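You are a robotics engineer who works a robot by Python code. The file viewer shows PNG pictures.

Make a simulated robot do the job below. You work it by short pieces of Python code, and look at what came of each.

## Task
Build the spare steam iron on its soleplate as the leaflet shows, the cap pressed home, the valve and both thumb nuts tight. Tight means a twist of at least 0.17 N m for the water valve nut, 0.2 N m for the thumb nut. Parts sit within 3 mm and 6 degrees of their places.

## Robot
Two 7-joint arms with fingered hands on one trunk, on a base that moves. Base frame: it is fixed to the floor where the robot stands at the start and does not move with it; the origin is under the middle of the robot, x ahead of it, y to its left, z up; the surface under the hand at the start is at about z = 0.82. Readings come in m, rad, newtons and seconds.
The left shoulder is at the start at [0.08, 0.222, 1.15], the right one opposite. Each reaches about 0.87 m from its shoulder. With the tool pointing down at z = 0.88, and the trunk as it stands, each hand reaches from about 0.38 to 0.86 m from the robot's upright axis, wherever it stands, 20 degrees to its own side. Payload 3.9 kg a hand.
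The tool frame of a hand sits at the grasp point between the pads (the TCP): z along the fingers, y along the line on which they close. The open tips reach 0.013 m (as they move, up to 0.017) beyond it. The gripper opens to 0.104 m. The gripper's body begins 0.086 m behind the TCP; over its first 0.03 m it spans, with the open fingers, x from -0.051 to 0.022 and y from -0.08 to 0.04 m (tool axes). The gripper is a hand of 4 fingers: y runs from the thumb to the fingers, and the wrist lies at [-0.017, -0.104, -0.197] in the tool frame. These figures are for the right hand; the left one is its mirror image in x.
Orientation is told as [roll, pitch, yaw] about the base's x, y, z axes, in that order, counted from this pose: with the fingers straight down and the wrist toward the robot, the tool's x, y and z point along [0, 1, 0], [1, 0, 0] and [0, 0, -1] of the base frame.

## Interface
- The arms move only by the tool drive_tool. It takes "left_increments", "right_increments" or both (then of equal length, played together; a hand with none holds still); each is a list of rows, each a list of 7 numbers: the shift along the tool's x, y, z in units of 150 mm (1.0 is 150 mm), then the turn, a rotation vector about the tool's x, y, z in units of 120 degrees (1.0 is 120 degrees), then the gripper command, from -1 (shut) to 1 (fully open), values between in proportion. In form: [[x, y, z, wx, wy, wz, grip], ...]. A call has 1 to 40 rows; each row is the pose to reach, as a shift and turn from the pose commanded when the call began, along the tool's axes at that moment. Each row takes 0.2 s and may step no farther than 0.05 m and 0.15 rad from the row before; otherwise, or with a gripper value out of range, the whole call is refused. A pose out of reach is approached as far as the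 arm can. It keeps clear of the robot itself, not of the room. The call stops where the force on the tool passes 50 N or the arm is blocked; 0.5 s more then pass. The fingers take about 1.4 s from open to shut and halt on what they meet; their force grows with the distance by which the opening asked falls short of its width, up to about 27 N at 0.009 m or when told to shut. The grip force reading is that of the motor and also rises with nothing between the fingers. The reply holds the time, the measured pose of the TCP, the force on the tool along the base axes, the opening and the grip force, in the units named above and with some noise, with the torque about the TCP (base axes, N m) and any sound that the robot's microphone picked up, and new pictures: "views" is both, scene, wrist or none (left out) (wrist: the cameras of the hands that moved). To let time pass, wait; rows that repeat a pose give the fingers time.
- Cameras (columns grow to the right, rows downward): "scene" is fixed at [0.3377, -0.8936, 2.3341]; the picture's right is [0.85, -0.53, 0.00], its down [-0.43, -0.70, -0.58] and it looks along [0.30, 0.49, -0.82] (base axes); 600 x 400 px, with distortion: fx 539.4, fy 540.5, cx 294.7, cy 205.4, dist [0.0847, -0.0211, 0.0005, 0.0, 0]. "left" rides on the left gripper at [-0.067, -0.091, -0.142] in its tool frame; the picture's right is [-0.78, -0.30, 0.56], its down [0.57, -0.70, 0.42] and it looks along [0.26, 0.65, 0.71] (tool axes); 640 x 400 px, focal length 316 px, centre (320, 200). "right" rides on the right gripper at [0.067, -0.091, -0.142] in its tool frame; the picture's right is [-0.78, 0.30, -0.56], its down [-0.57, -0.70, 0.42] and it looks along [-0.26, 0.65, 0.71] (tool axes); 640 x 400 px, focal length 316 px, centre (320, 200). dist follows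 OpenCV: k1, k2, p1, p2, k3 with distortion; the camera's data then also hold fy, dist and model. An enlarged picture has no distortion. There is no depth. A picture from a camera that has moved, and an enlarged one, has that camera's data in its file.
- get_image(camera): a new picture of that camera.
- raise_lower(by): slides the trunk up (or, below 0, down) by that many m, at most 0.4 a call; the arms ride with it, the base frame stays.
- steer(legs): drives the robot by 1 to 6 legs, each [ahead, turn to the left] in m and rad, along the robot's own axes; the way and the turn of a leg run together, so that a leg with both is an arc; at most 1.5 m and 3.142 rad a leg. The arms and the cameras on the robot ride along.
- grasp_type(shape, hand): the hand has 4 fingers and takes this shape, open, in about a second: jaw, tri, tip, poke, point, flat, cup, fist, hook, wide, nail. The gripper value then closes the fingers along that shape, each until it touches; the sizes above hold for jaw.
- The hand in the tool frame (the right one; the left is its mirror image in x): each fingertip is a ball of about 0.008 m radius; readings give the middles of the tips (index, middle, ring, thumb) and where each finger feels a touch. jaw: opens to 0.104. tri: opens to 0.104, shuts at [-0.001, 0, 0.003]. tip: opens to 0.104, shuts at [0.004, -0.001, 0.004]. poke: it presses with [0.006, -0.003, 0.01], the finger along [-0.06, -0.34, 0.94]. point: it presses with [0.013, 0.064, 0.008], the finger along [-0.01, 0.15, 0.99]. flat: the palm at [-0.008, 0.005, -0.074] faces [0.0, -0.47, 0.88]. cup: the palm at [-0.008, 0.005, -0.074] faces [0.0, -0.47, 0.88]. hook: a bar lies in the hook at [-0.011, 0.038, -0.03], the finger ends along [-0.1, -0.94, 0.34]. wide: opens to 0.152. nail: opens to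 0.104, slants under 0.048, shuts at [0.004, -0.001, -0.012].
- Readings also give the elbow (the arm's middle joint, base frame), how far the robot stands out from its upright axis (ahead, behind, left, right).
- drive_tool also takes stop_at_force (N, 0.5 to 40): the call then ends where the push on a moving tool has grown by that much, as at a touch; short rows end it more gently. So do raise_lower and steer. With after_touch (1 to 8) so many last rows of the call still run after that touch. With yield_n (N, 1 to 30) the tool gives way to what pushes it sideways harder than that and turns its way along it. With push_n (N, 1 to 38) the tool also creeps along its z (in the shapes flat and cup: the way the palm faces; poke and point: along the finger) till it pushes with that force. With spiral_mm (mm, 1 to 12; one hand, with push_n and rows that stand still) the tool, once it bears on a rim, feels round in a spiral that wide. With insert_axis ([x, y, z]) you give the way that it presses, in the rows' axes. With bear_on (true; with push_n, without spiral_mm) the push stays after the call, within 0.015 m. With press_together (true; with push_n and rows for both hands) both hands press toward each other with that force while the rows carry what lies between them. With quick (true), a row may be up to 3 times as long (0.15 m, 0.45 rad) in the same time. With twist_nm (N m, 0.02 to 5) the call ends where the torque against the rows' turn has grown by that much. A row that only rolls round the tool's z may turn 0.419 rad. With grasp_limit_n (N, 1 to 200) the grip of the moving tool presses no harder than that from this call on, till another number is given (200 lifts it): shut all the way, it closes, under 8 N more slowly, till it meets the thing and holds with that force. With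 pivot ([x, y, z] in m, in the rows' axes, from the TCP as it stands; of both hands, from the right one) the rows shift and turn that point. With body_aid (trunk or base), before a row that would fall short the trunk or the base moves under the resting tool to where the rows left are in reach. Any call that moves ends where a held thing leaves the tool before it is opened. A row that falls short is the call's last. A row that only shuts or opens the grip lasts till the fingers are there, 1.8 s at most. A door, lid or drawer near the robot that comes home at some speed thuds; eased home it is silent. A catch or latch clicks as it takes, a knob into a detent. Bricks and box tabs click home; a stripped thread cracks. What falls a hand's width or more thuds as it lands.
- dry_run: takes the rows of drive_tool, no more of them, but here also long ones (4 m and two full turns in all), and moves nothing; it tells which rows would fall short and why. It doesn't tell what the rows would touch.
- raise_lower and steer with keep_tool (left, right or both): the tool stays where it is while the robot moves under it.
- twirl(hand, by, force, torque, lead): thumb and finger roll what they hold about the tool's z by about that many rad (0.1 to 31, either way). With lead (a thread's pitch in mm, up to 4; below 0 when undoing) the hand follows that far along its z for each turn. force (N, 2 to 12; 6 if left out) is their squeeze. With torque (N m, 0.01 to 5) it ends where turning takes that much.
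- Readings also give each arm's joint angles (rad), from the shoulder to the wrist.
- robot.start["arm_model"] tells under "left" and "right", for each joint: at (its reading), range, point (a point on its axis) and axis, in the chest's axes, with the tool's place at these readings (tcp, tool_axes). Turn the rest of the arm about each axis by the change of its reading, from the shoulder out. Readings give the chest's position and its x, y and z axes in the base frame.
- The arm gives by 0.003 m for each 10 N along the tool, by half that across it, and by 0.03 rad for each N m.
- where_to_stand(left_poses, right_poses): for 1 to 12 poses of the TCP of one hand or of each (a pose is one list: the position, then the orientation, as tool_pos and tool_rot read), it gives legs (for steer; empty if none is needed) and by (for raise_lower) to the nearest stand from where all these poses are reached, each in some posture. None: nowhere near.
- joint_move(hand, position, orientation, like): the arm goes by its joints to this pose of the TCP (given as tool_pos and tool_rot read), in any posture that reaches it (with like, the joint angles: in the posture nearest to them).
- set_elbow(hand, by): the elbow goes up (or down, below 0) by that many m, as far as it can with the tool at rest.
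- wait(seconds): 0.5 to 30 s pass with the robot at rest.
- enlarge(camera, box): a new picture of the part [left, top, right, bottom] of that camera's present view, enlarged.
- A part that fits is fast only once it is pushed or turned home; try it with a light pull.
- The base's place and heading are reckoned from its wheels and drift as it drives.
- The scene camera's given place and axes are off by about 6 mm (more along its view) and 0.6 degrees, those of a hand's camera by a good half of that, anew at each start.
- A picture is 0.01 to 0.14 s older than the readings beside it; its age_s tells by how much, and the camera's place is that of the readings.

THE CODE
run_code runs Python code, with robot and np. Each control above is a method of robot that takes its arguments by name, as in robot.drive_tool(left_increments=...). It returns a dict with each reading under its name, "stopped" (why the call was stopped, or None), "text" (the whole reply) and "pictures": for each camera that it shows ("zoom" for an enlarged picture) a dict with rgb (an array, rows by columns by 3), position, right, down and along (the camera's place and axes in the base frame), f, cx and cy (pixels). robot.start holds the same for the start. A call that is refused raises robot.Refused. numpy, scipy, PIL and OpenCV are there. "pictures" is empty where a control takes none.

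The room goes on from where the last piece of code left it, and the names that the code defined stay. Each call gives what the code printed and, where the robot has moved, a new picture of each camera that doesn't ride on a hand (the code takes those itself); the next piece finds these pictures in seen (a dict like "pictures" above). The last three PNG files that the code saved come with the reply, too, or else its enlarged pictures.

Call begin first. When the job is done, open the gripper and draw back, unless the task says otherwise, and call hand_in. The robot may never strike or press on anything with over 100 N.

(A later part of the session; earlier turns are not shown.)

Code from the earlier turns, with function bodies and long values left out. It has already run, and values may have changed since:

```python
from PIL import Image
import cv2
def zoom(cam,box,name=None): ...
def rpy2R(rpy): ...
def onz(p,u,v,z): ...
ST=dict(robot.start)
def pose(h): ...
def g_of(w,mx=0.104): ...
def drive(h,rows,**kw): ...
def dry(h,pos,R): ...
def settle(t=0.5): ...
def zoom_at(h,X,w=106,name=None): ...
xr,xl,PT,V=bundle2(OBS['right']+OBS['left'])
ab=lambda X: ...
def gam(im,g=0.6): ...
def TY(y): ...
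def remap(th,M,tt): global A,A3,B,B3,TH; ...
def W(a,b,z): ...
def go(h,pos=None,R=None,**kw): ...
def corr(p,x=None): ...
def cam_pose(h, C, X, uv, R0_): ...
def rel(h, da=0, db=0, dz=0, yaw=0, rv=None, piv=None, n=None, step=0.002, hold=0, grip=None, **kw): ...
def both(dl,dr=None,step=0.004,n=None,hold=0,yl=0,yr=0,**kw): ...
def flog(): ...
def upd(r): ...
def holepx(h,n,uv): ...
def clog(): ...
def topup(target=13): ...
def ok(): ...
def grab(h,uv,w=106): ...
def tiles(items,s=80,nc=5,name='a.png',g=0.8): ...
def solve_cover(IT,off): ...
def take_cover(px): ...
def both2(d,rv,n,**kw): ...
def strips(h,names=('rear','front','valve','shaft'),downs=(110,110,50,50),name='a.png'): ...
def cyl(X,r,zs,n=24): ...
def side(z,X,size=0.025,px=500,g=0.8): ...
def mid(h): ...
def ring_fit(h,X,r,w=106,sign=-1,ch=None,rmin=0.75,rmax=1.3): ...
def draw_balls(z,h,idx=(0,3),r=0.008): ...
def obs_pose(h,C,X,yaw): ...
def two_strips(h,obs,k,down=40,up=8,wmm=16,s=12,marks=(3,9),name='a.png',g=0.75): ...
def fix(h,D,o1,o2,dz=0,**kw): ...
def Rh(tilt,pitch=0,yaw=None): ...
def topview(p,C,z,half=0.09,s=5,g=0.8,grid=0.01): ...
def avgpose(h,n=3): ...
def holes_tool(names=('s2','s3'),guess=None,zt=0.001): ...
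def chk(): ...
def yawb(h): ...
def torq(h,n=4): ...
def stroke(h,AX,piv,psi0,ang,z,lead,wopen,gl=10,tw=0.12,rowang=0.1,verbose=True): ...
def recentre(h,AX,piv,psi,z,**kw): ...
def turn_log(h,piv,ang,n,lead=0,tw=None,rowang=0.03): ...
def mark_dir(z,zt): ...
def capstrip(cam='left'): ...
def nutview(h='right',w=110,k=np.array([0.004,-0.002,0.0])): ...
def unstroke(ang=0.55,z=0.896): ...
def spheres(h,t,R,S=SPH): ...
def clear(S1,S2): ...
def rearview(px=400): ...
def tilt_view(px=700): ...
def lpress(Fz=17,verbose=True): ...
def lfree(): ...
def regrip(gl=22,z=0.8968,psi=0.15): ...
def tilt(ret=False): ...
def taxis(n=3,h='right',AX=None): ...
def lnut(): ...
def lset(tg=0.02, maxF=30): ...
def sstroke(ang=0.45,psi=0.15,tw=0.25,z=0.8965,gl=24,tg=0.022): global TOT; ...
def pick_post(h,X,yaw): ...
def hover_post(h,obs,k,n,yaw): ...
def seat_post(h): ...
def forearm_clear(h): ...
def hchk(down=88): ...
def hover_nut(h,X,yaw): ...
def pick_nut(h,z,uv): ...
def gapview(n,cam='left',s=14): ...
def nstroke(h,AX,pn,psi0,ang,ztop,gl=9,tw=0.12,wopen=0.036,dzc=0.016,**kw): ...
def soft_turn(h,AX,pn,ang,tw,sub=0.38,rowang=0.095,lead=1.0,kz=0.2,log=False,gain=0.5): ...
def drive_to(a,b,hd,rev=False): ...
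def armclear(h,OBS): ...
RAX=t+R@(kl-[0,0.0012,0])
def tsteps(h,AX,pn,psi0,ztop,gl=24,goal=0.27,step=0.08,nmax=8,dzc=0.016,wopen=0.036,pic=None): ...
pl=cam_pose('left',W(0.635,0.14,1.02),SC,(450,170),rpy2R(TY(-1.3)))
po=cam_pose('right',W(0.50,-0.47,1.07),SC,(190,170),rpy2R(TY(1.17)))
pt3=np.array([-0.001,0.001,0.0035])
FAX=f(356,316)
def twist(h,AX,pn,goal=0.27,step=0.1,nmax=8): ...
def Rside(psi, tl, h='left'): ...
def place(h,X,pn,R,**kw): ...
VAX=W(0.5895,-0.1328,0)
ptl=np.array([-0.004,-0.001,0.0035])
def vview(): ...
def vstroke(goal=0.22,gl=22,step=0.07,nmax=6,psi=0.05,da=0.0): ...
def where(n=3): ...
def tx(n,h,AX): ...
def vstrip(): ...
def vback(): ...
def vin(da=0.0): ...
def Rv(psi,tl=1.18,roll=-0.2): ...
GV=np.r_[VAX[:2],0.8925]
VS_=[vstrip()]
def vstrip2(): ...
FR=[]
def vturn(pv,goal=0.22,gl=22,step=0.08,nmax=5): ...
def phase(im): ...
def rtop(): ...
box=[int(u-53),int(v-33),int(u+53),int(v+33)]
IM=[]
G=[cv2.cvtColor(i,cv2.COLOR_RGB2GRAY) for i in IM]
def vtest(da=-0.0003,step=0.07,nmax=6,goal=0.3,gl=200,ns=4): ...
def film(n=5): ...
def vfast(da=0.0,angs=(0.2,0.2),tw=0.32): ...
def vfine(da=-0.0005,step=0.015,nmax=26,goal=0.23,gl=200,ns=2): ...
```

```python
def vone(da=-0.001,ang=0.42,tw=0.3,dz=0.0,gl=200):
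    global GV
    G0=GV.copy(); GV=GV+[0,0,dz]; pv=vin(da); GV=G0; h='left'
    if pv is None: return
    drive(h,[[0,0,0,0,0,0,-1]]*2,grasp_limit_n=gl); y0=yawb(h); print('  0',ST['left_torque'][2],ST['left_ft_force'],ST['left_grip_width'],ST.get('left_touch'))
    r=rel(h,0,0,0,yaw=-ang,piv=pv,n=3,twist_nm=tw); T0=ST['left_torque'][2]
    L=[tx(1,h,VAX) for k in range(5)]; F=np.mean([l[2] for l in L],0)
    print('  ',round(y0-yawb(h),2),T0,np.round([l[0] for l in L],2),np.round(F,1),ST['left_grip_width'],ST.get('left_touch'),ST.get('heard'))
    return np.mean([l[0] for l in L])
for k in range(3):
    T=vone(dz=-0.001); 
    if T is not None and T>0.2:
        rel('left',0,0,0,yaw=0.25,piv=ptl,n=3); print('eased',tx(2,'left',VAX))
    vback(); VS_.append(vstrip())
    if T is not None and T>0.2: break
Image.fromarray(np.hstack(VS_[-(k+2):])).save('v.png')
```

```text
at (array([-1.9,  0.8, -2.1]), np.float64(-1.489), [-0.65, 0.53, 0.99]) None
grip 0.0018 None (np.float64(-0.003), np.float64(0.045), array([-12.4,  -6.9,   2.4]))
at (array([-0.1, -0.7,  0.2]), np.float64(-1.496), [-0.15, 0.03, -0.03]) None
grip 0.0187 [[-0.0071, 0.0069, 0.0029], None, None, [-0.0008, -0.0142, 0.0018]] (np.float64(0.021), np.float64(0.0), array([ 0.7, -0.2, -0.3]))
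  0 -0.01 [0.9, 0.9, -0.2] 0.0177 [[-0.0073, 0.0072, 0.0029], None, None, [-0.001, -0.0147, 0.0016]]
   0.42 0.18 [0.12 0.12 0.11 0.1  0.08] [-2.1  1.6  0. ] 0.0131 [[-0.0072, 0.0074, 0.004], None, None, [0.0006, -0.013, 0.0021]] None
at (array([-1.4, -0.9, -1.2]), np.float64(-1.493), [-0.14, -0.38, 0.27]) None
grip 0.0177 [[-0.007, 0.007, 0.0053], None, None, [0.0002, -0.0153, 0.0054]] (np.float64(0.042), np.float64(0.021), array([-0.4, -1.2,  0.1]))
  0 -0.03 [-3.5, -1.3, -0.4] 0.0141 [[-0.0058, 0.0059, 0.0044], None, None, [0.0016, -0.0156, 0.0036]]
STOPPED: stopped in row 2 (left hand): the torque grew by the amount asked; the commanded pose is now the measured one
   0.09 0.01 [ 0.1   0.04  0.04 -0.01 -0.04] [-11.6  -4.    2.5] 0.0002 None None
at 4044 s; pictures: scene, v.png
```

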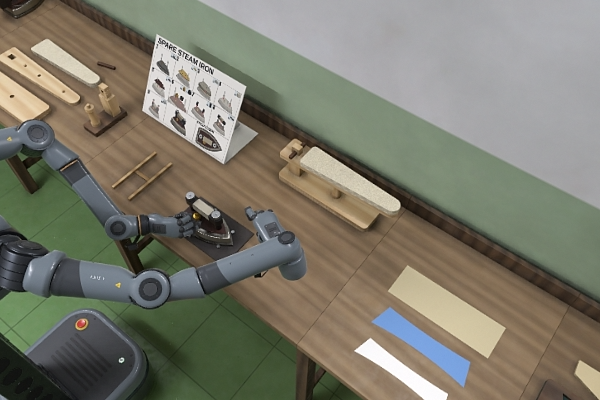

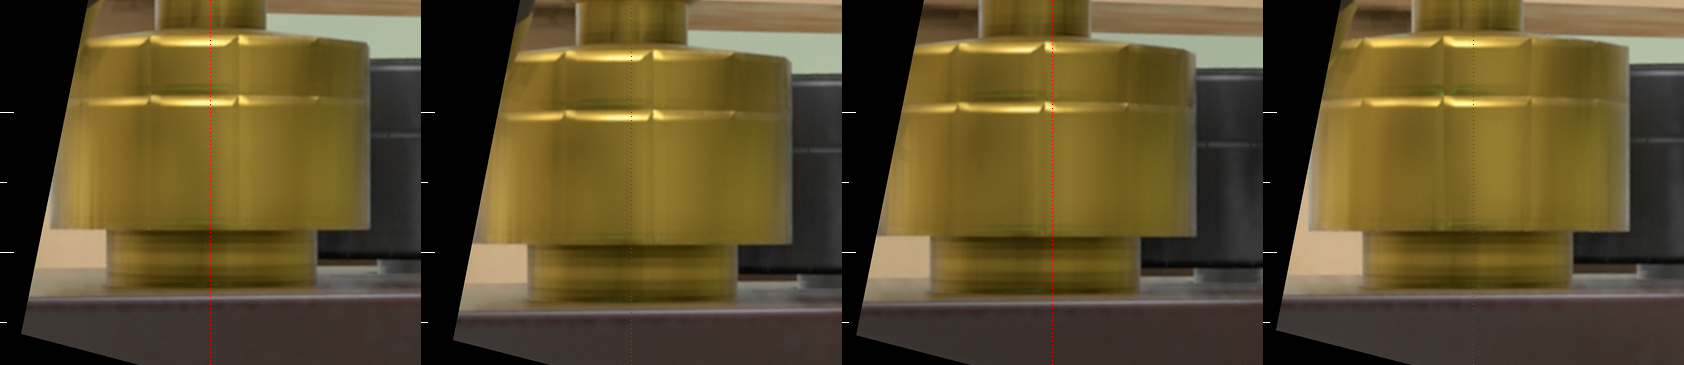

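```python
settle(1.0); print(where(),ST.get('heard'))
I2=np.asarray(zoom('left',box)['rgb']).astype(np.float32); g2=cv2.cvtColor(I2,cv2.COLOR_RGB2GRAY)
P_={'nutcorner':(360,120,400,190),'nutcorner2':(400,310,440,378),'nuttop':(240,150,275,185),'tipedge':(205,228,245,262),'tipend':(165,250,190,300),'stemhole':(560,140,630,275),'cap':(230,5,330,70),'shafthole':(490,25,550,115),'plate':(455,40,500,115)}
for k,(x0,y0,x1,y1) in P_.items():
    m=cv2.matchTemplate(g2,G[3][y0:y1,x0:x1],cv2.TM_CCOEFF_NORMED); ya=max(0,y0-30); sub=m[ya:y0+31,x0-30:x0+31]; j,i=np.unravel_index(sub.argmax(),sub.shape); Wm=np.array([[1,0,x0-30+i],[0,1,ya+j]],np.float32)
    try: c,Wm=cv2.findTransformECC(G[3][y0:y1,x0:x1],g2,Wm,cv2.MOTION_TRANSLATION,(3,50,1e-5),None,3)
    except Exception as e: c=0
    print(k,round(c,3),np.round(Wm[:,2]-[x0,y0],2))
Image.fromarray(np.hstack([gam(IM[3].astype(np.uint8),0.8),gam(I2.astype(np.uint8),0.8)])).save('a.png')
```

```text
(array([-18.4,   0.3,   7. ]), np.float64(-1.493), [-0.16, 0.06, 0.05]) None
nutcorner 0.983 [ -3.64 -16.7 ]
nutcorner2 0.972 [ -2.46 -15.65]
nuttop 0.841 [-22.17  27.77]
tipedge 0.91 [ -3.46 -13.97]
tipend 0.779 [ -1.95 -14.25]
stemhole 0.973 [ -5.28 -15.34]
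cap 0.809 [-0.73 -9.32]
shafthole 0.98 [ -1.73 -16.96]
plate 0.937 [  4.11 -18.29]
at 4046 s; pictures: scene, a.png
```

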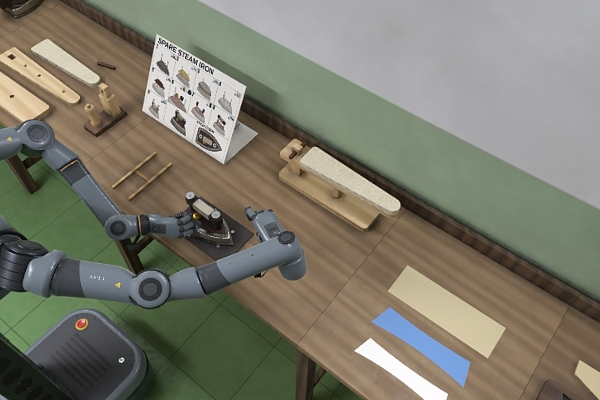

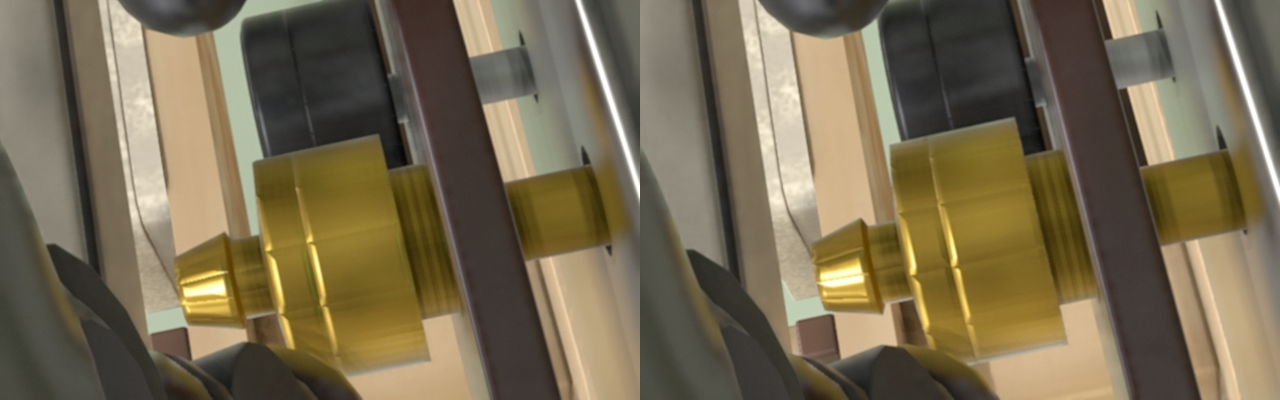

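```python
def vin2(da=0.0,dz=0.0,psi=0.05):
    Rq=Rv(psi); X=GV+da*A3+[0,0,dz]
    place('left',X-Rq[:,2]*0.02,ptl,Rq,n=3)
    r=place('left',X-Rq[:,2]*0.008,ptl,Rq,stop_at_force=3,step=0.004)
    if not r['stopped']: r=place('left',X,ptl,Rq,stop_at_force=3,step=0.003)
    if r['stopped']: return None
    for k in range(3):
        w,y,F=where(4); e=np.array([da*1000,0,dz*1000])-w
        if np.abs(e).max()<0.6 or np.linalg.norm(F)>1.5: break
        rel('left',*(0.8*e))
    print('at',w,y,F)
    if np.linalg.norm(F)>1.5: return None
    drive('left',[[0,0,0,0,0,0,-1]]*2,grasp_limit_n=8); tc=ST.get('left_touch'); o=tx(1,'left',VAX); print('grip',ST['left_grip_width'],tc,o)
    if not tc or tc[0] is None or tc[3] is None or tc[0][1]-tc[3][1]<0.018 or np.linalg.norm(o[2])>4: return None
    return ((np.array(tc[0])+tc[3])/2+ptl)/2
def vtwo(da=0.0002,dz=0.0,psi=0.05,angs=(0.2,0.2),tw=0.3):
    pv=vin2(da,dz,psi); h='left'
    if pv is None: return 0
    drive(h,[[0,0,0,0,0,0,-1]]*2,grasp_limit_n=200); y0=yawb(h); print('  0',ST['left_torque'][2],ST['left_ft_force'],ST['left_grip_width'])
    for i,ang in enumerate(angs):
        r=rel(h,0,0,0,yaw=-ang,piv=pv,n=2,twist_nm=tw); T0=ST['left_torque'][2]
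        L=[tx(1,h,VAX) for k in range(5 if i==len(angs)-1 else 1)]; F=np.mean([l[2] for l in L],0)
        print('  ',round(y0-yawb(h),2),T0,np.round([l[0] for l in L],2),np.round(F,1),ST['left_grip_width'],ST.get('left_touch'),ST.get('heard'))
        if r['stopped'] or np.linalg.norm(F)>11: break
    T=np.mean([l[0] for l in L])
    if T>0.15: rel(h,0,0,0,yaw=min(0.3,T*1.4),piv=pv,n=3); print('eased',tx(2,h,VAX))
    return T
for k in range(2):
    T=vtwo(); vback(); VS_.append(vstrip())
    if T>0.2: break
Image.fromarray(np.hstack(VS_[-(k+2):])).save('v.png')
```

```text
at [-0.5 -1.2 -0.5] -1.491 [0.31, -0.13, 0.29]
grip 0.0155 [[-0.006, 0.0068, 0.0043], None, None, [-0.0001, -0.0134, 0.0033]] (np.float64(0.009), np.float64(0.0), array([ 0.5, -1.4, -0.2]))
  0 0.01 [1.2, -1.3, 0.4] 0.0148
   0.2 0.13 [0.14] [ 2.6 -1.3 -0.4] 0.0115 [[-0.0071, 0.0084, 0.0032], None, None, [0.0002, -0.0134, 0.0006]] None
   0.4 0.01 [-0.01 -0.02 -0.01 -0.01  0.01] [ 9.8 -3.8 -0.2] 0.0106 [[-0.007, 0.0069, 0.0009], None, None, [0.0003, -0.0123, -0.0005]] None
at [0.4 0.5 0.5] -1.491 [-0.23, -0.04, -0.18]
grip 0.0159 [[-0.0057, 0.007, 0.0033], None, None, [-0.0001, -0.0126, 0.0036]] (np.float64(-0.001), np.float64(0.0), array([-0.2,  0.5, -0.1]))
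  0 0.03 [-0.9, 1.9, 0.2] 0.0154
   0.19 0.18 [0.15] [1.  3.6 0.1] 0.0129 [[-0.0072, 0.0085, 0.0029], None, None, [-0.0002, -0.013, 0.0014]] None
   0.39 0.12 [0.08 0.08 0.04 0.07 0.1 ] [10.1 -0.1 -0.1] 0.0129 [[-0.0067, 0.0085, 0.0006], None, None, [-0.0001, -0.012, 0.0]] None
at 4102 s; pictures: scene, v.png
```

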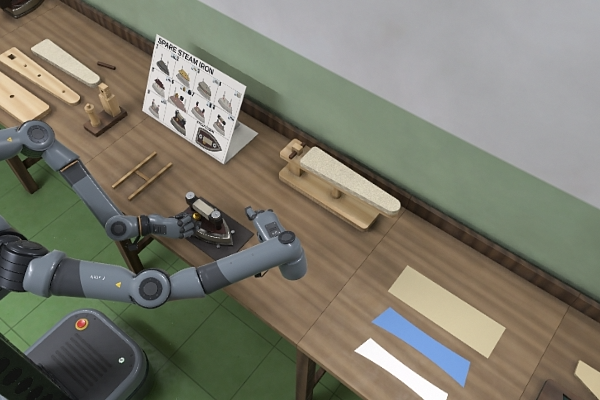

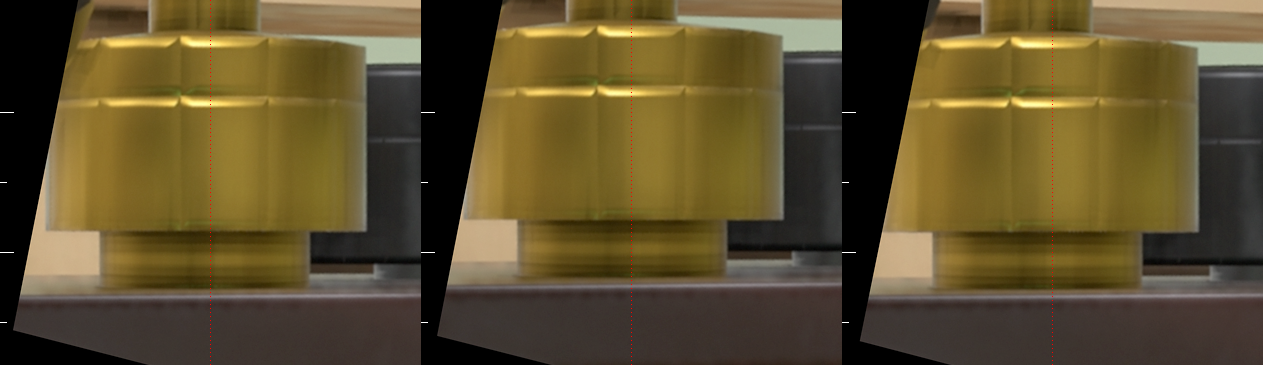

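```python
def vtwo(da=0.0,dz=0.0,psi=0.05,angs=(0.2,0.05,0.04,0.04,0.04),goal=0.225):
    pv=vin2(da,dz,psi); h='left'
    if pv is None: return 0
    drive(h,[[0,0,0,0,0,0,-1]]*2,grasp_limit_n=200); y0=yawb(h); print('  0',ST['left_torque'][2],ST['left_ft_force'],ST['left_grip_width']); best=0; F=np.zeros(3)
    for i,ang in enumerate(angs):
        r=rel(h,-np.clip(ab(F)[0]*0.1,-0.4,0.4),0,0,yaw=-ang,piv=pv,n=int(np.ceil(ang/0.14))); T0=ST['left_torque'][2]
        L=[tx(1,h,VAX) for k in range(2)]; F=np.mean([l[2] for l in L],0); T=np.mean([T0]+[l[0] for l in L]); best=max(best,T)
        print('  ',round(y0-yawb(h),2),T0,np.round([l[0] for l in L],2),np.round(F,1),ST['left_grip_width'],ST.get('heard'))
        if r['stopped'] or np.linalg.norm(F)>9 or T>goal or T<best-0.09: break
    if T>0.15: rel(h,0,0,0,yaw=min(0.3,T*1.2),piv=pv,n=3); print('eased',tx(2,h,VAX))
    return best
for k in range(3):
    T=vtwo(); vback(); VS_.append(vstrip())
    if T>0.21: break
Image.fromarray(np.hstack(VS_[-(k+2):])).save('v.png')
```

```text
at [-0.2  0.1  0.5] -1.489 [-0.35, -0.13, -0.15]
grip 0.0164 [[-0.0057, 0.0069, 0.0033], None, None, [-0.0003, -0.0139, 0.0032]] (np.float64(-0.02), np.float64(0.0), array([-0.1,  0.2, -0.2]))
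  0 0.1 [-1.4, 1.5, 0.7] 0.0132
   0.2 0.29 [0.23 0.29] [-1.2  3.6 -0.5] 0.0123 None
eased (np.float64(-0.122), np.float64(0.025), array([ 1.3,  2.5, -3.4]))
at 4127 s; pictures: scene, v.png
```

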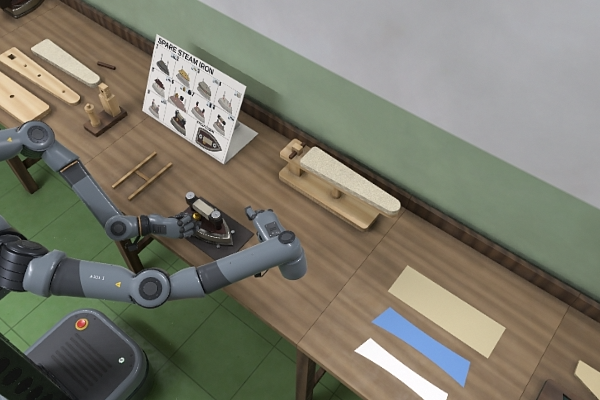

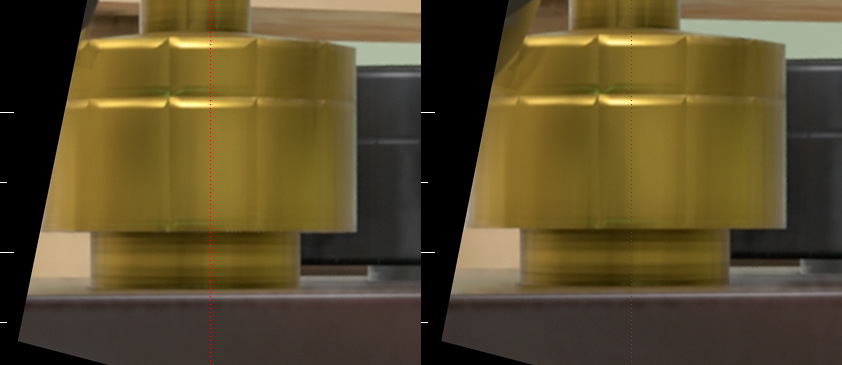

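```python
Rc=pose('left')[1]; d=-Rc[:,2]*50; dd=ab(d); rel('left',dd[0],dd[1],d[2]+15,step=0.012)
t0,R0l=pose('left'); go('left',np.r_[t0[:2],1.03],R0l)
Rt=rpy2R(TY(0.15)); go('left',np.r_[RAX[:2],1.03],Rt)
upd(robot.grasp_type(shape='tri',hand='left')); drive('left',[[0,0,0,0,0,0,g_of(0.042)]]*2)
pt3l=np.array([0.001,0.001,0.0035])
recentre('left',RAX,pt3l,0.15,0.977); settle()
z=zoom_at('left',np.r_[RAX[:2],0.9585],w=106)
topR,f=topview(z,np.r_[RAX[:2],0.9585],0.9585,half=0.016,s=20,g=0.9,grid=0.005); Image.fromarray(topR).save('n.png')
print(ST['left_fingertips'])
```

```text
[[-0.0091, 0.0288, 0.0034], [0.0114, 0.0291, 0.0037], [0.0298, -0.0069, -0.0534], [0.0, -0.029, 0.0033]]
at 4139 s; pictures: scene, n.png
```

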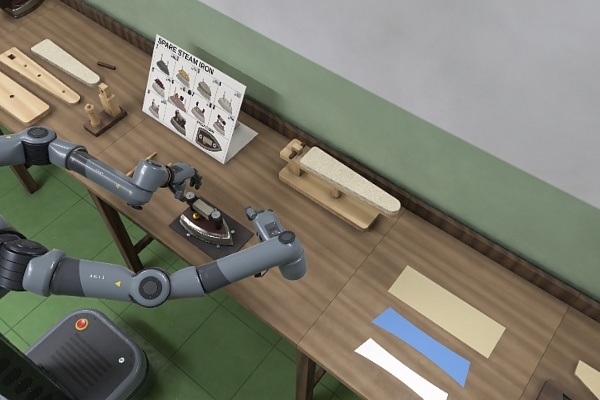

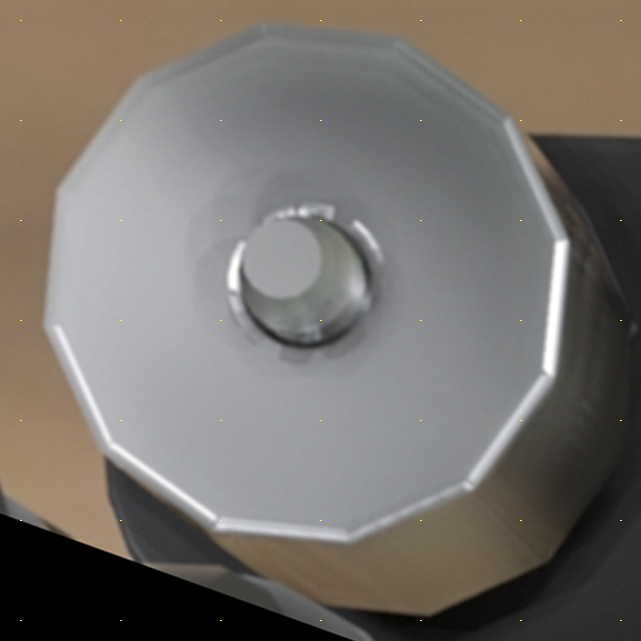

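```python
RAX=f(290,268)
def hplace(h,AX,pn,psi,z):
    r=recentre(h,AX,pn,psi,z+0.004,stop_at_force=4); t=avgpose(h,3); R=pose(h)[1]; d=ab(AX-(t+R@pn))*1000
    return rel(h,d[0],d[1],(z-t[2])*1000,stop_at_force=4)
r=hplace('left',RAX,pt3l,0.15,0.9565); print(pose('left')[0],ST['left_ft_force'])
drive('left',[[0,0,0,0,0,0,-1]]*2,grasp_limit_n=12); print(ST['left_grip_width'],ST['left_touch'],taxis(3,'left',RAX))
tc=ST.get('left_touch')
if tc and all(tc[i] is not None for i in (0,1,3)):
    drive('left',[[0,0,0,0,0,0,-1]]*2,grasp_limit_n=24)
    Ts=twist('left',RAX,pt3l,goal=0.245,step=0.06,nmax=8)
    rel('left',yaw=min(0.2,max(Ts[-1],0)*0.7),piv=pt3l,n=3); print(taxis(2,'left',RAX))
drive('left',[[0,0,0,0,0,0,g_of(0.042)]]*2)
rel('left',0,0,12,step=0.006); recentre('left',RAX,pt3l,0.15,0.977); settle()
z=zoom_at('left',np.r_[RAX[:2],0.9585],w=106)
top2,f=topview(z,np.r_[RAX[:2],0.9585],0.9585,half=0.016,s=20,g=0.9,grid=0.005); Image.fromarray(np.hstack([topR,top2])).save('n.png')
```

```text
[0.605  0.1202 0.9586] [0.6, -0.9, -0.6]
0.0168 [[-0.005, 0.0104, 0.0047], [0.0068, 0.0108, 0.0037], None, [0.0012, -0.014, 0.0031]] (np.float64(0.03), array([ 2.4, -0.5,  1.1]))
    0.06 0.153 [-0.9  0.6  0.5] 0.0135 23.8 [[-0.0054, 0.0114, 0.0036], [0.0067, 0.01, 0.0041], None, [-0.0007, -0.0146, 0.0032]] None
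    0.11 0.232 [-1.   0.7  0.6] 0.0135 23.3 [[-0.0061, 0.0101, 0.0032], [0.0086, 0.0105, 0.0046], None, [0.0004, -0.0143, 0.0035]] None
    0.18 0.306 [ 1.6 -1.7  0.6] 0.0141 23.5 [[-0.0054, 0.0107, 0.0035], [0.0084, 0.0097, 0.0044], None, [0.0006, -0.0151, 0.0033]] None
(np.float64(0.161), array([ 1.5, -4.2,  0.8]))
at 4161 s; pictures: scene, n.png
```

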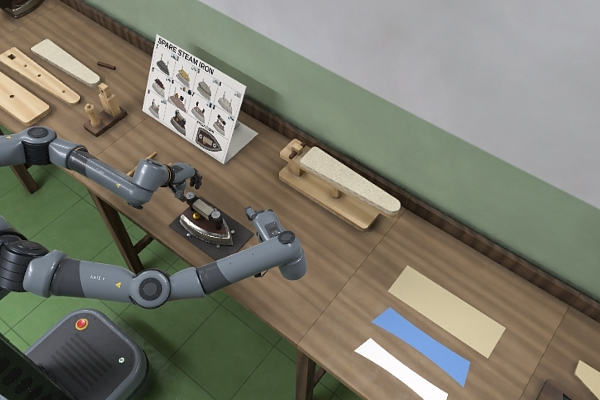

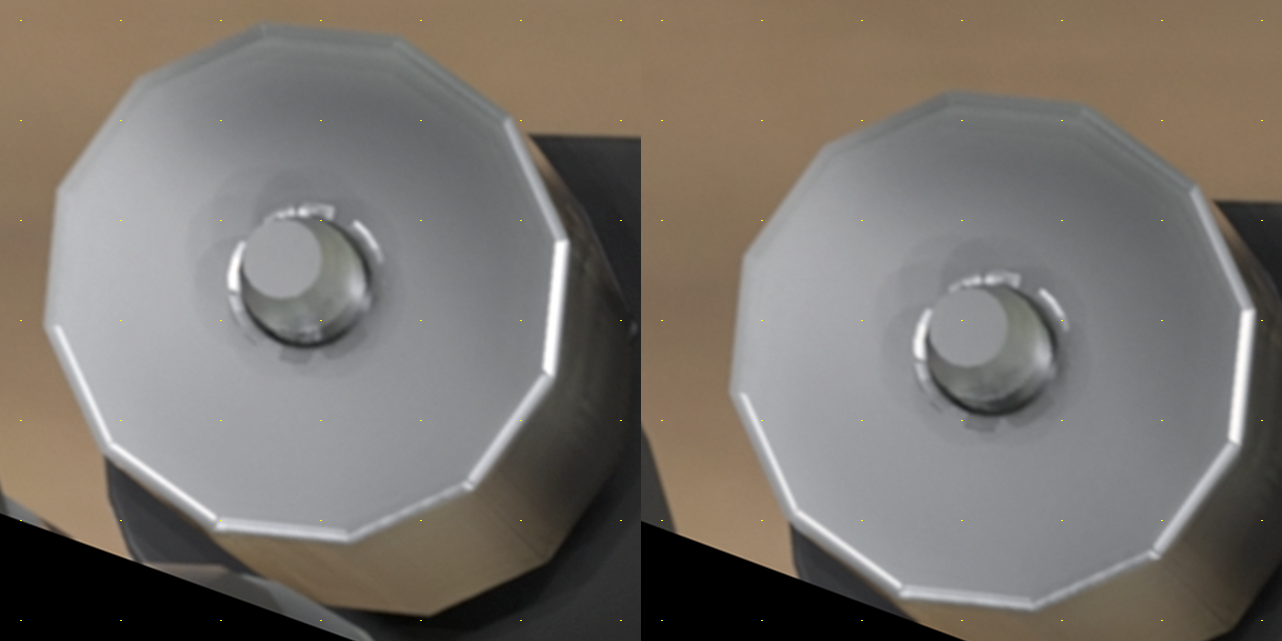

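```python
rel('left',0,0,50,step=0.012); upd(robot.grasp_type(shape='nail',hand='left')); drive('left',[[0,0,0,0,0,0,g_of(0.04)]]*2)
go('left',pl[0]+[0,0,0.06],pl[1]); go('left',pl[0],pl[1])
Rt=rpy2R(TY(0.35)); go('right',np.r_[FAX[:2],1.03],Rt)
upd(robot.grasp_type(shape='tri',hand='right')); drive('right',[[0,0,0,0,0,0,g_of(0.042)]]*2)
recentre('right',FAX,pt3,0.35,0.977); settle()
z=zoom_at('right',np.r_[FAX[:2],0.9585],w=106)
topF,f=topview(z,np.r_[FAX[:2],0.9585],0.9585,half=0.016,s=20,g=0.9,grid=0.005); Image.fromarray(topF).save('n.png')
```

```text
at 4177 s; pictures: scene, n.png
```

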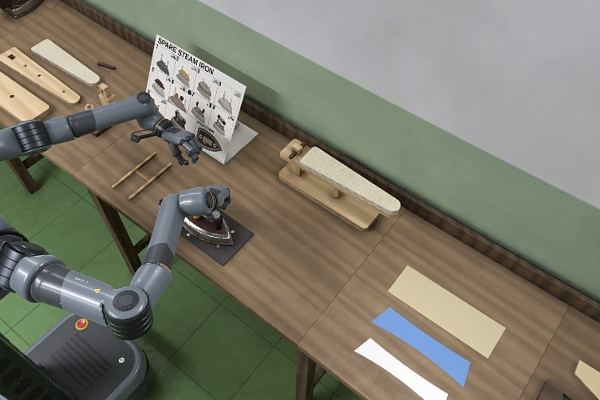

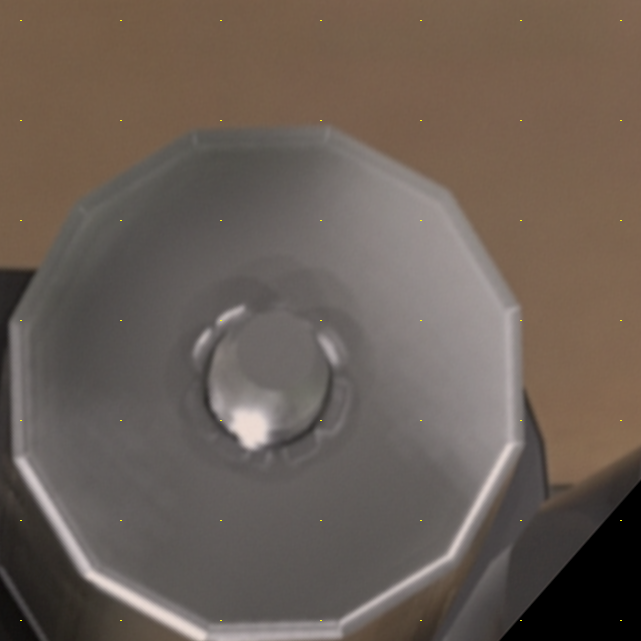

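```python
FAX=f(290,342)
r=hplace('right',FAX,pt3,0.35,0.956); print(pose('right')[0],ST['right_ft_force'])
drive('right',[[0,0,0,0,0,0,-1]]*2,grasp_limit_n=12); print(ST['right_grip_width'],ST['right_touch'],taxis(3,'right',FAX))
tc=ST.get('right_touch')
if tc and all(tc[i] is not None for i in (0,1,3)):
    drive('right',[[0,0,0,0,0,0,-1]]*2,grasp_limit_n=24)
    Ts=twist('right',FAX,pt3,goal=0.235,step=0.06,nmax=8)
    rel('right',yaw=min(0.2,max(Ts[-1],0)*0.7),piv=pt3,n=3); print(taxis(2,'right',FAX))
drive('right',[[0,0,0,0,0,0,g_of(0.042)]]*2)
rel('right',0,0,12,step=0.006); recentre('right',FAX,pt3,0.35,0.977); settle()
z=zoom_at('right',np.r_[FAX[:2],0.9585],w=106)
top2,f=topview(z,np.r_[FAX[:2],0.9585],0.9585,half=0.016,s=20,g=0.9,grid=0.005); Image.fromarray(np.hstack([topF,top2])).save('n.png')
```

```text
[0.6392 0.0135 0.9584] [-0.5, 0.2, 0.0]
0.0193 [[0.0051, 0.0121, 0.0035], [-0.0089, 0.0116, 0.0045], None, [-0.0012, -0.0119, 0.0032]] (np.float64(0.001), array([ 0.6,  1.8, -0. ]))
    0.06 0.049 [0.5 2.1 0.3] 0.0172 23.0 [[0.0047, 0.0116, 0.0038], [-0.0078, 0.0138, 0.0034], None, [-0.0011, -0.0123, 0.0023]] None
    0.12 0.089 [-0.9  2.6  0.7] 0.016 23.7 [[0.0055, 0.0106, 0.0037], [-0.0077, 0.0126, 0.0041], None, [-0.0006, -0.0116, 0.003]] None
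    0.17 0.199 [-0.8  0.4  0.2] 0.0153 23.6 [[0.0052, 0.0112, 0.0044], [-0.0079, 0.0127, 0.0047], None, [0.0005, -0.0116, 0.0032]] None
    0.23 0.184 [-1.   1.2  0.1] 0.0154 23.9 [[0.0054, 0.0106, 0.0034], [-0.0078, 0.0127, 0.004], None, [-0.0001, -0.0118, 0.0025]] None
    0.29 0.259 [-2.3  1.4  0.1] 0.0154 24.0 [[0.0046, 0.0114, 0.0037], [-0.0087, 0.0132, 0.0031], None, [0.0, -0.0117, 0.0028]] None
(np.float64(0.03), array([ 1.3, -1.3,  0.4]))
at 4206 s; pictures: scene, n.png
```

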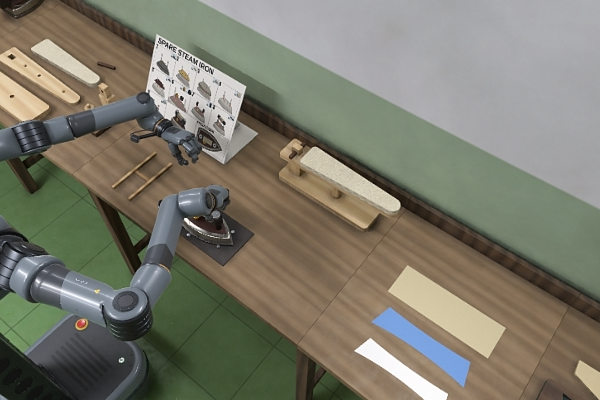

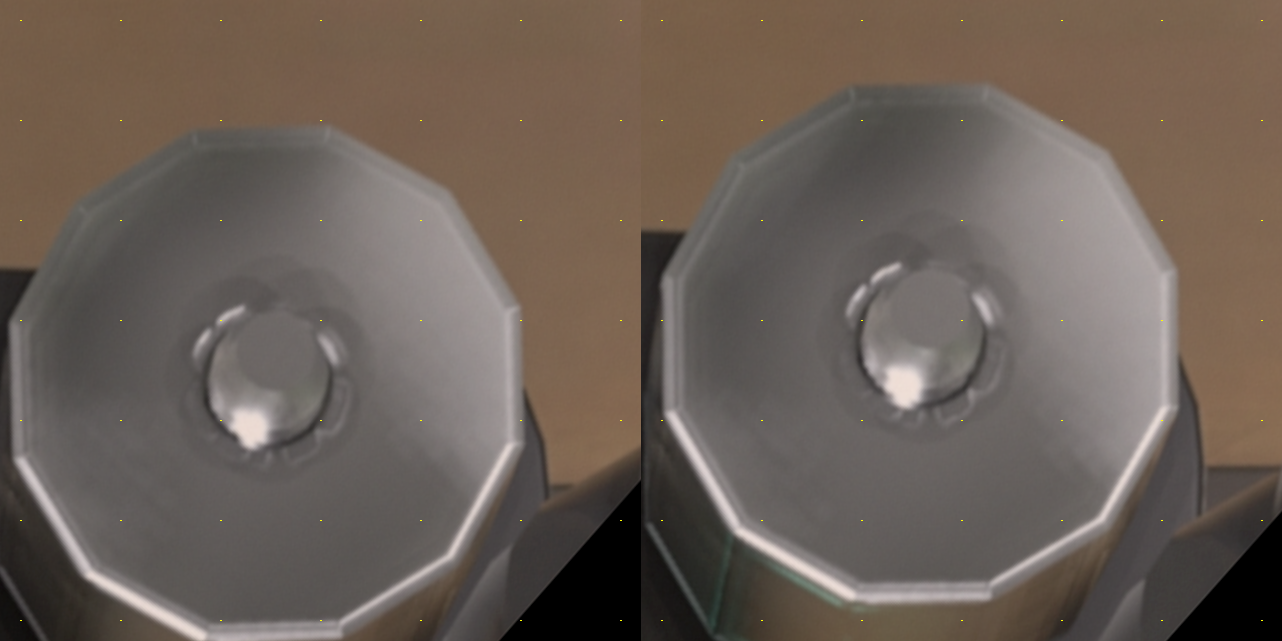

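```python
rel('right',0,0,50,step=0.012); upd(robot.grasp_type(shape='nail',hand='right')); drive('right',[[0,0,0,0,0,0,g_of(0.04)]]*2)
go('right',po[0]+[0,0,0.03],po[1])
settle()
a=capstrip('left'); tl,im=tilt(True); print('tilt',tl, ST.get('heard'))
zc=zoom_at('left',np.r_[PT['shaft'][:2],0.895],w=70)
Image.fromarray(a).save('c.png'); Image.fromarray(gam(zc['rgb'],0.6)).save('z.png')
CX=np.r_[PT['shaft'][:2],0.898]
for C in [W(0.76,-0.02,1.05),W(0.74,0.0,1.06),W(0.72,0.02,1.08)]:
    for yw in [-1.6,-1.9]:
        p_=cam_pose('left',C,CX,(480,200),rpy2R(TY(yw))); S=spheres('left',*p_); print(np.round(ab(p_[0]),3),round(p_[0][2],3),'max a',round(max(ab(s[:3])[0]+s[3] for s in S),3),'min z',round((S[:,2]-S[:,3]).min(),3),dry('left',*p_)[:60])
```

```text
tilt 0.025 None
[ 0.743 -0.151] 0.926 max a 0.911 min z 0.91 left hand would fall short: row 1, 2, 3, 4 (row 1: the arm i
[ 0.739 -0.164] 0.941 max a 0.908 min z 0.924 left hand would fall short: row 1, 2, 3, 4 (row 1: the arm i
[ 0.743 -0.136] 0.94 max a 0.889 min z 0.924 left hand would fall short: row 1, 2, 3 (row 1: the arm is s
[ 0.738 -0.149] 0.956 max a 0.886 min z 0.938 left hand would fall short: row 1, 2, 3, 4 (row 1: the arm i
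[ 0.743 -0.116] 0.962 max a 0.866 min z 0.946 left hand would fall short: row 1, 2, 3 (row 1: the arm is s
[ 0.737 -0.129] 0.978 max a 0.862 min z 0.96 left hand would fall short: row 1, 2, 3 (row 1: the arm is s
at 4212 s; pictures: scene, c.png, z.png
```

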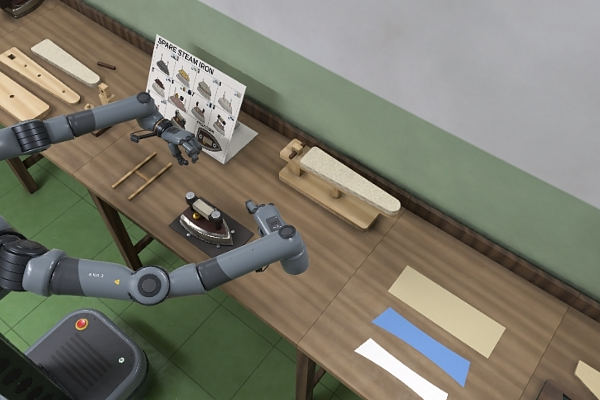

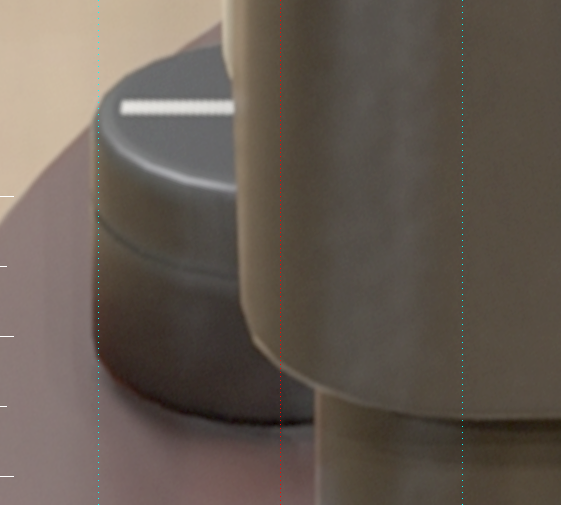

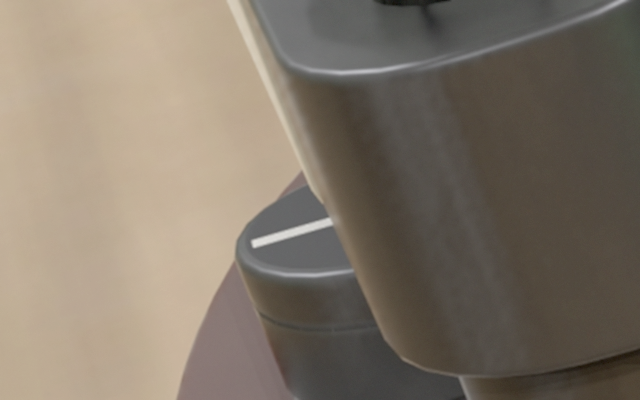

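```python
q=corr(zc); p1=onz(q,253,244,0.8985); p2=onz(q,331,222,0.8985); d=ab(p1)-ab(p2); print('mark',np.degrees(np.arctan2(d[1],d[0])),np.linalg.norm(d),ab(p1))
print([tilt() for k in range(3)]); tl,im=tilt(True); Image.fromarray(im).save('t.png')
go('left',pl[0]+W(-0.10,0.10,0.12),pl[1])
settle()
z=zoom_at('right',W(0.88,0.2,0.95),w=220); Image.fromarray(z['rgb']).resize((1280,800),Image.BICUBIC).save('lf.png')
z=robot.enlarge(camera='scene',box=[160,175,270,270])['pictures']['zoom']; Image.fromarray(z['rgb']).resize((z['rgb'].shape[1]*2,z['rgb'].shape[0]*2),Image.BICUBIC).save('s.png')
```

```text
mark -4.815476154630674 0.007852160873899896 [ 0.6299 -0.1632]
[np.float64(0.025), np.float64(0.025), np.float64(0.025)]
at 4215 s; pictures: scene, t.png, lf.png, s.png
```

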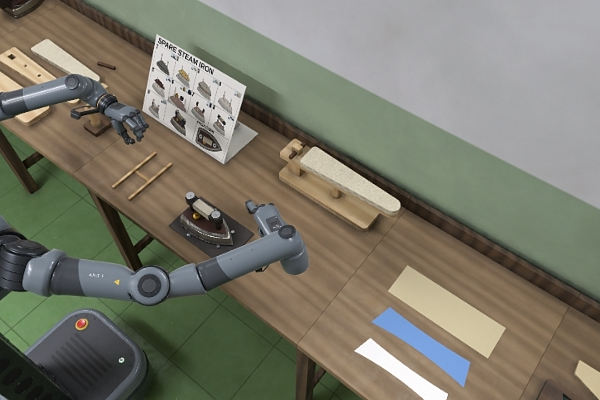

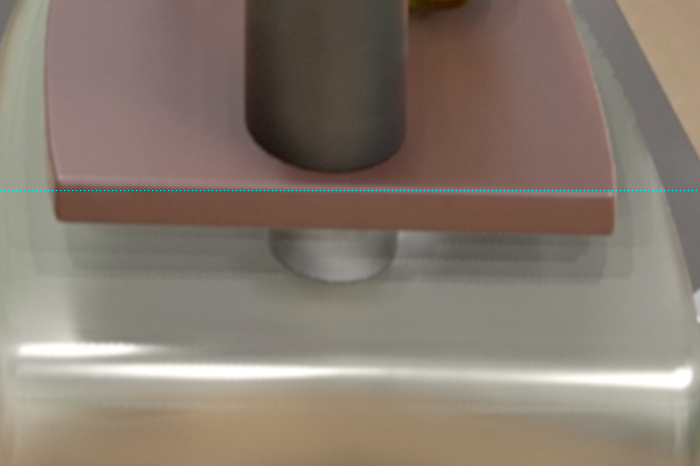

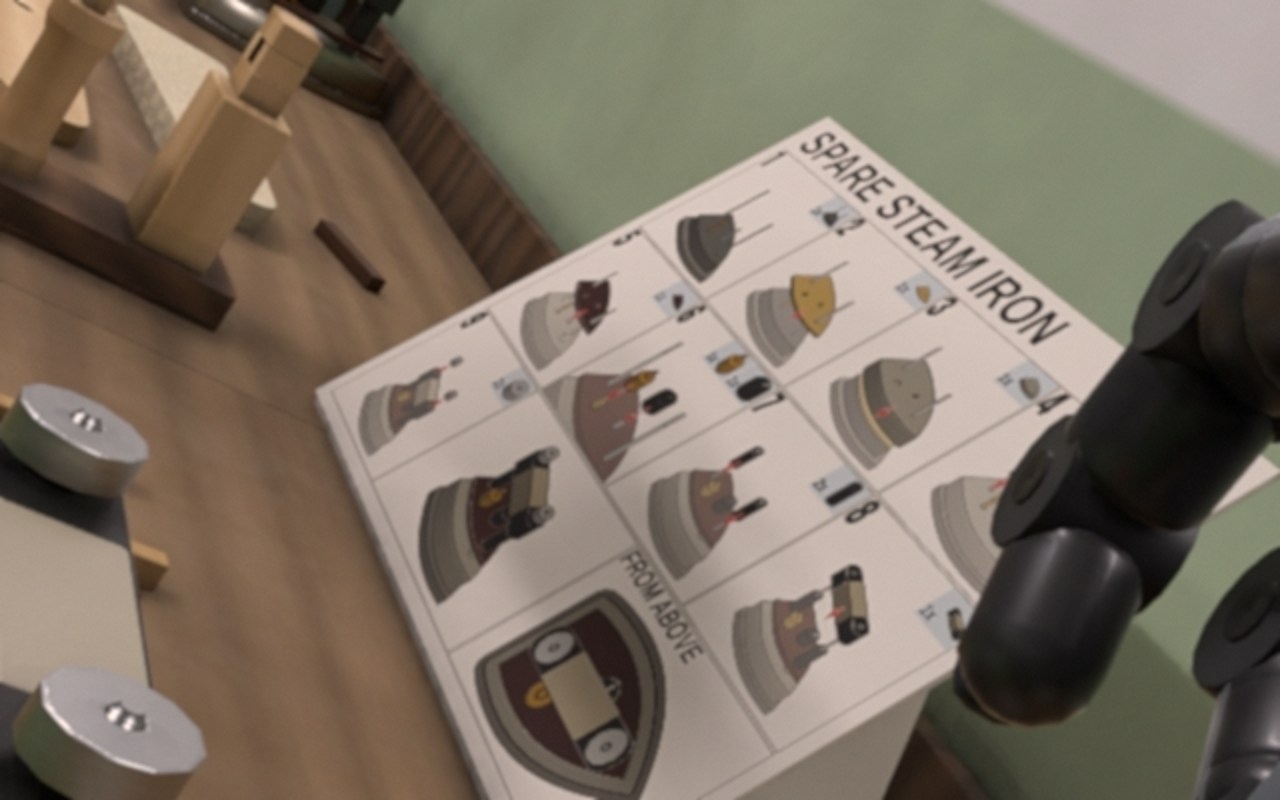

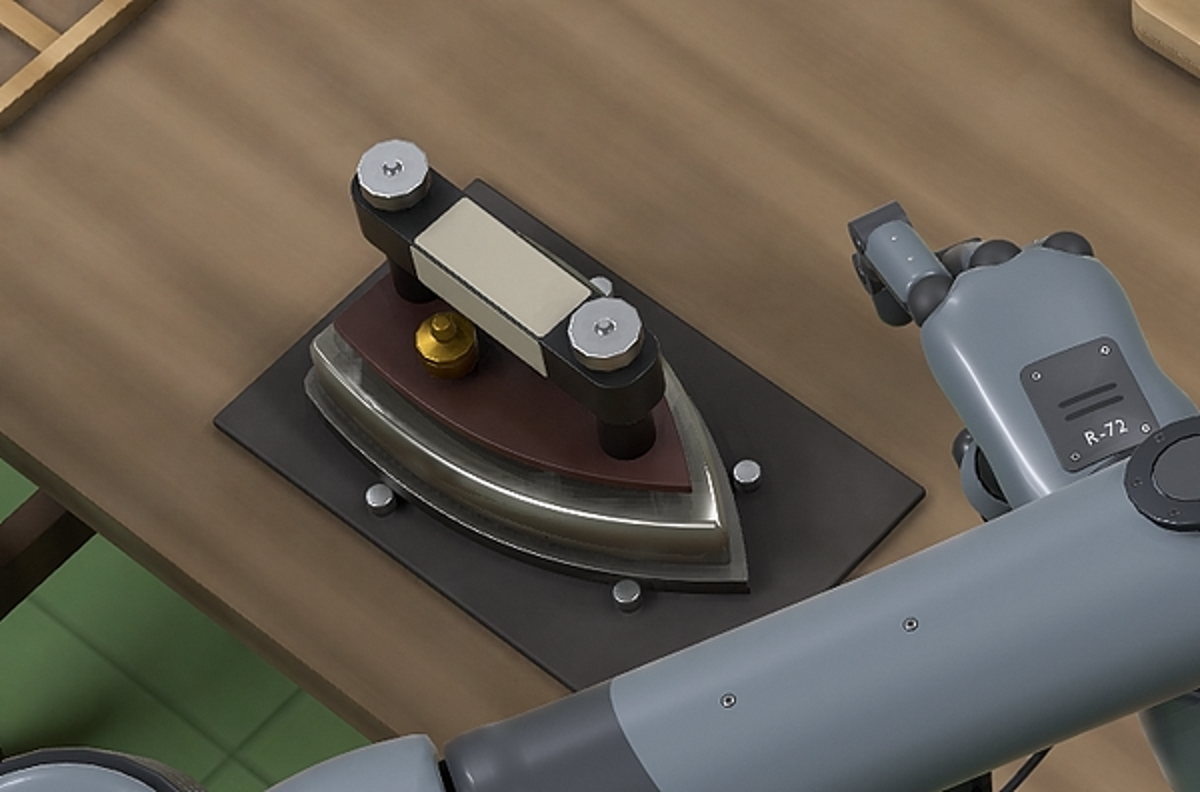

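```python
CX=np.r_[PT['shaft'][:2],0.8985]; cand=[]
for C in [W(0.66,-0.27,1.12),W(0.655,-0.22,1.15),W(0.65,-0.25,1.17)]:
    for yw in [0.6,1.0,1.4]:
        p_=cam_pose('right',C,CX,(200,280),rpy2R(TY(yw))); S=spheres('right',*p_); d=dry('right',*p_)
        print(np.round(ab(C),2),yw,np.round(ab(p_[0]),3),round(p_[0][2],3),'max a',round(max(ab(s[:3])[0]+s[3] for s in S),3),'min z',round((S[:,2]-S[:,3]).min(),3),d[:50]); cand.append((p_,d.startswith('every')))
```

```text
[ 0.66 -0.27] 0.6 [ 0.692 -0.207] 0.953 max a 0.791 min z 0.944 right hand would fall short: row 5 (row 5: the arm
[ 0.66 -0.27] 1.0 [ 0.693 -0.185] 0.963 max a 0.796 min z 0.952 right hand would fall short: row 4 (row 4: the arm
[ 0.66 -0.27] 1.4 [ 0.686 -0.165] 0.974 max a 0.805 min z 0.962 right hand would fall short: row 4 (row 4: the arm
[ 0.66 -0.22] 0.6 [ 0.691 -0.198] 0.974 max a 0.788 min z 0.961 every row is in reach
right fingertips at the last
[ 0.66 -0.22] 1.0 [ 0.693 -0.173] 0.979 max a 0.789 min z 0.967 every row is in reach
right fingertips at the last
[ 0.66 -0.22] 1.4 [ 0.686 -0.151] 0.985 max a 0.799 min z 0.974 every row is in reach
right fingertips at the last
[ 0.65 -0.25] 0.6 [ 0.692 -0.212] 0.998 max a 0.785 min z 0.987 every row is in reach
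right fingertips at the last
[ 0.65 -0.25] 1.0 [ 0.693 -0.189] 1.005 max a 0.783 min z 0.995 every row is in reach
right fingertips at the last
[ 0.65 -0.25] 1.4 [ 0.686 -0.167] 1.013 max a 0.793 min z 1.002 every row is in reach
right fingertips at the last
at 4215 s; pictures: scene
```

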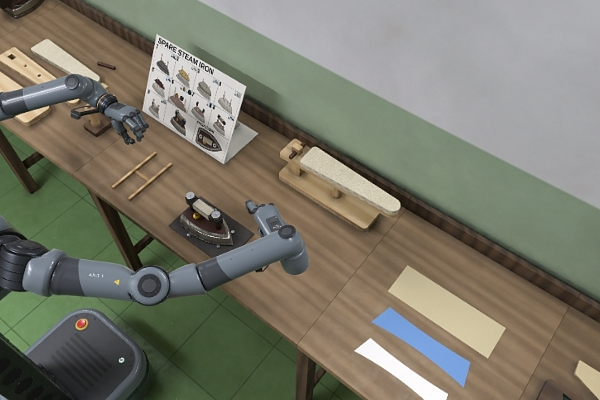

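```python
p_=cand[7][0]; go('right',p_[0]+[0,0,0.02],p_[1]); settle(1.0); print(ST['right_ft_force'],ST.get('heard'))
z=zoom_at('right',CX,w=106)
top,f=topview(z,CX,0.8985,half=0.03,s=14,g=0.7,grid=0.1); Image.fromarray(top).save('n.png')
p=robot.get_image(camera='right')['pictures']['right']; Image.fromarray(gam(p['rgb'],0.8)).resize((1280,800),Image.BICUBIC).save('r.png')
```

```text
[0.0, -0.2, -0.7] None
at 4218 s; pictures: scene, n.png, r.png
```

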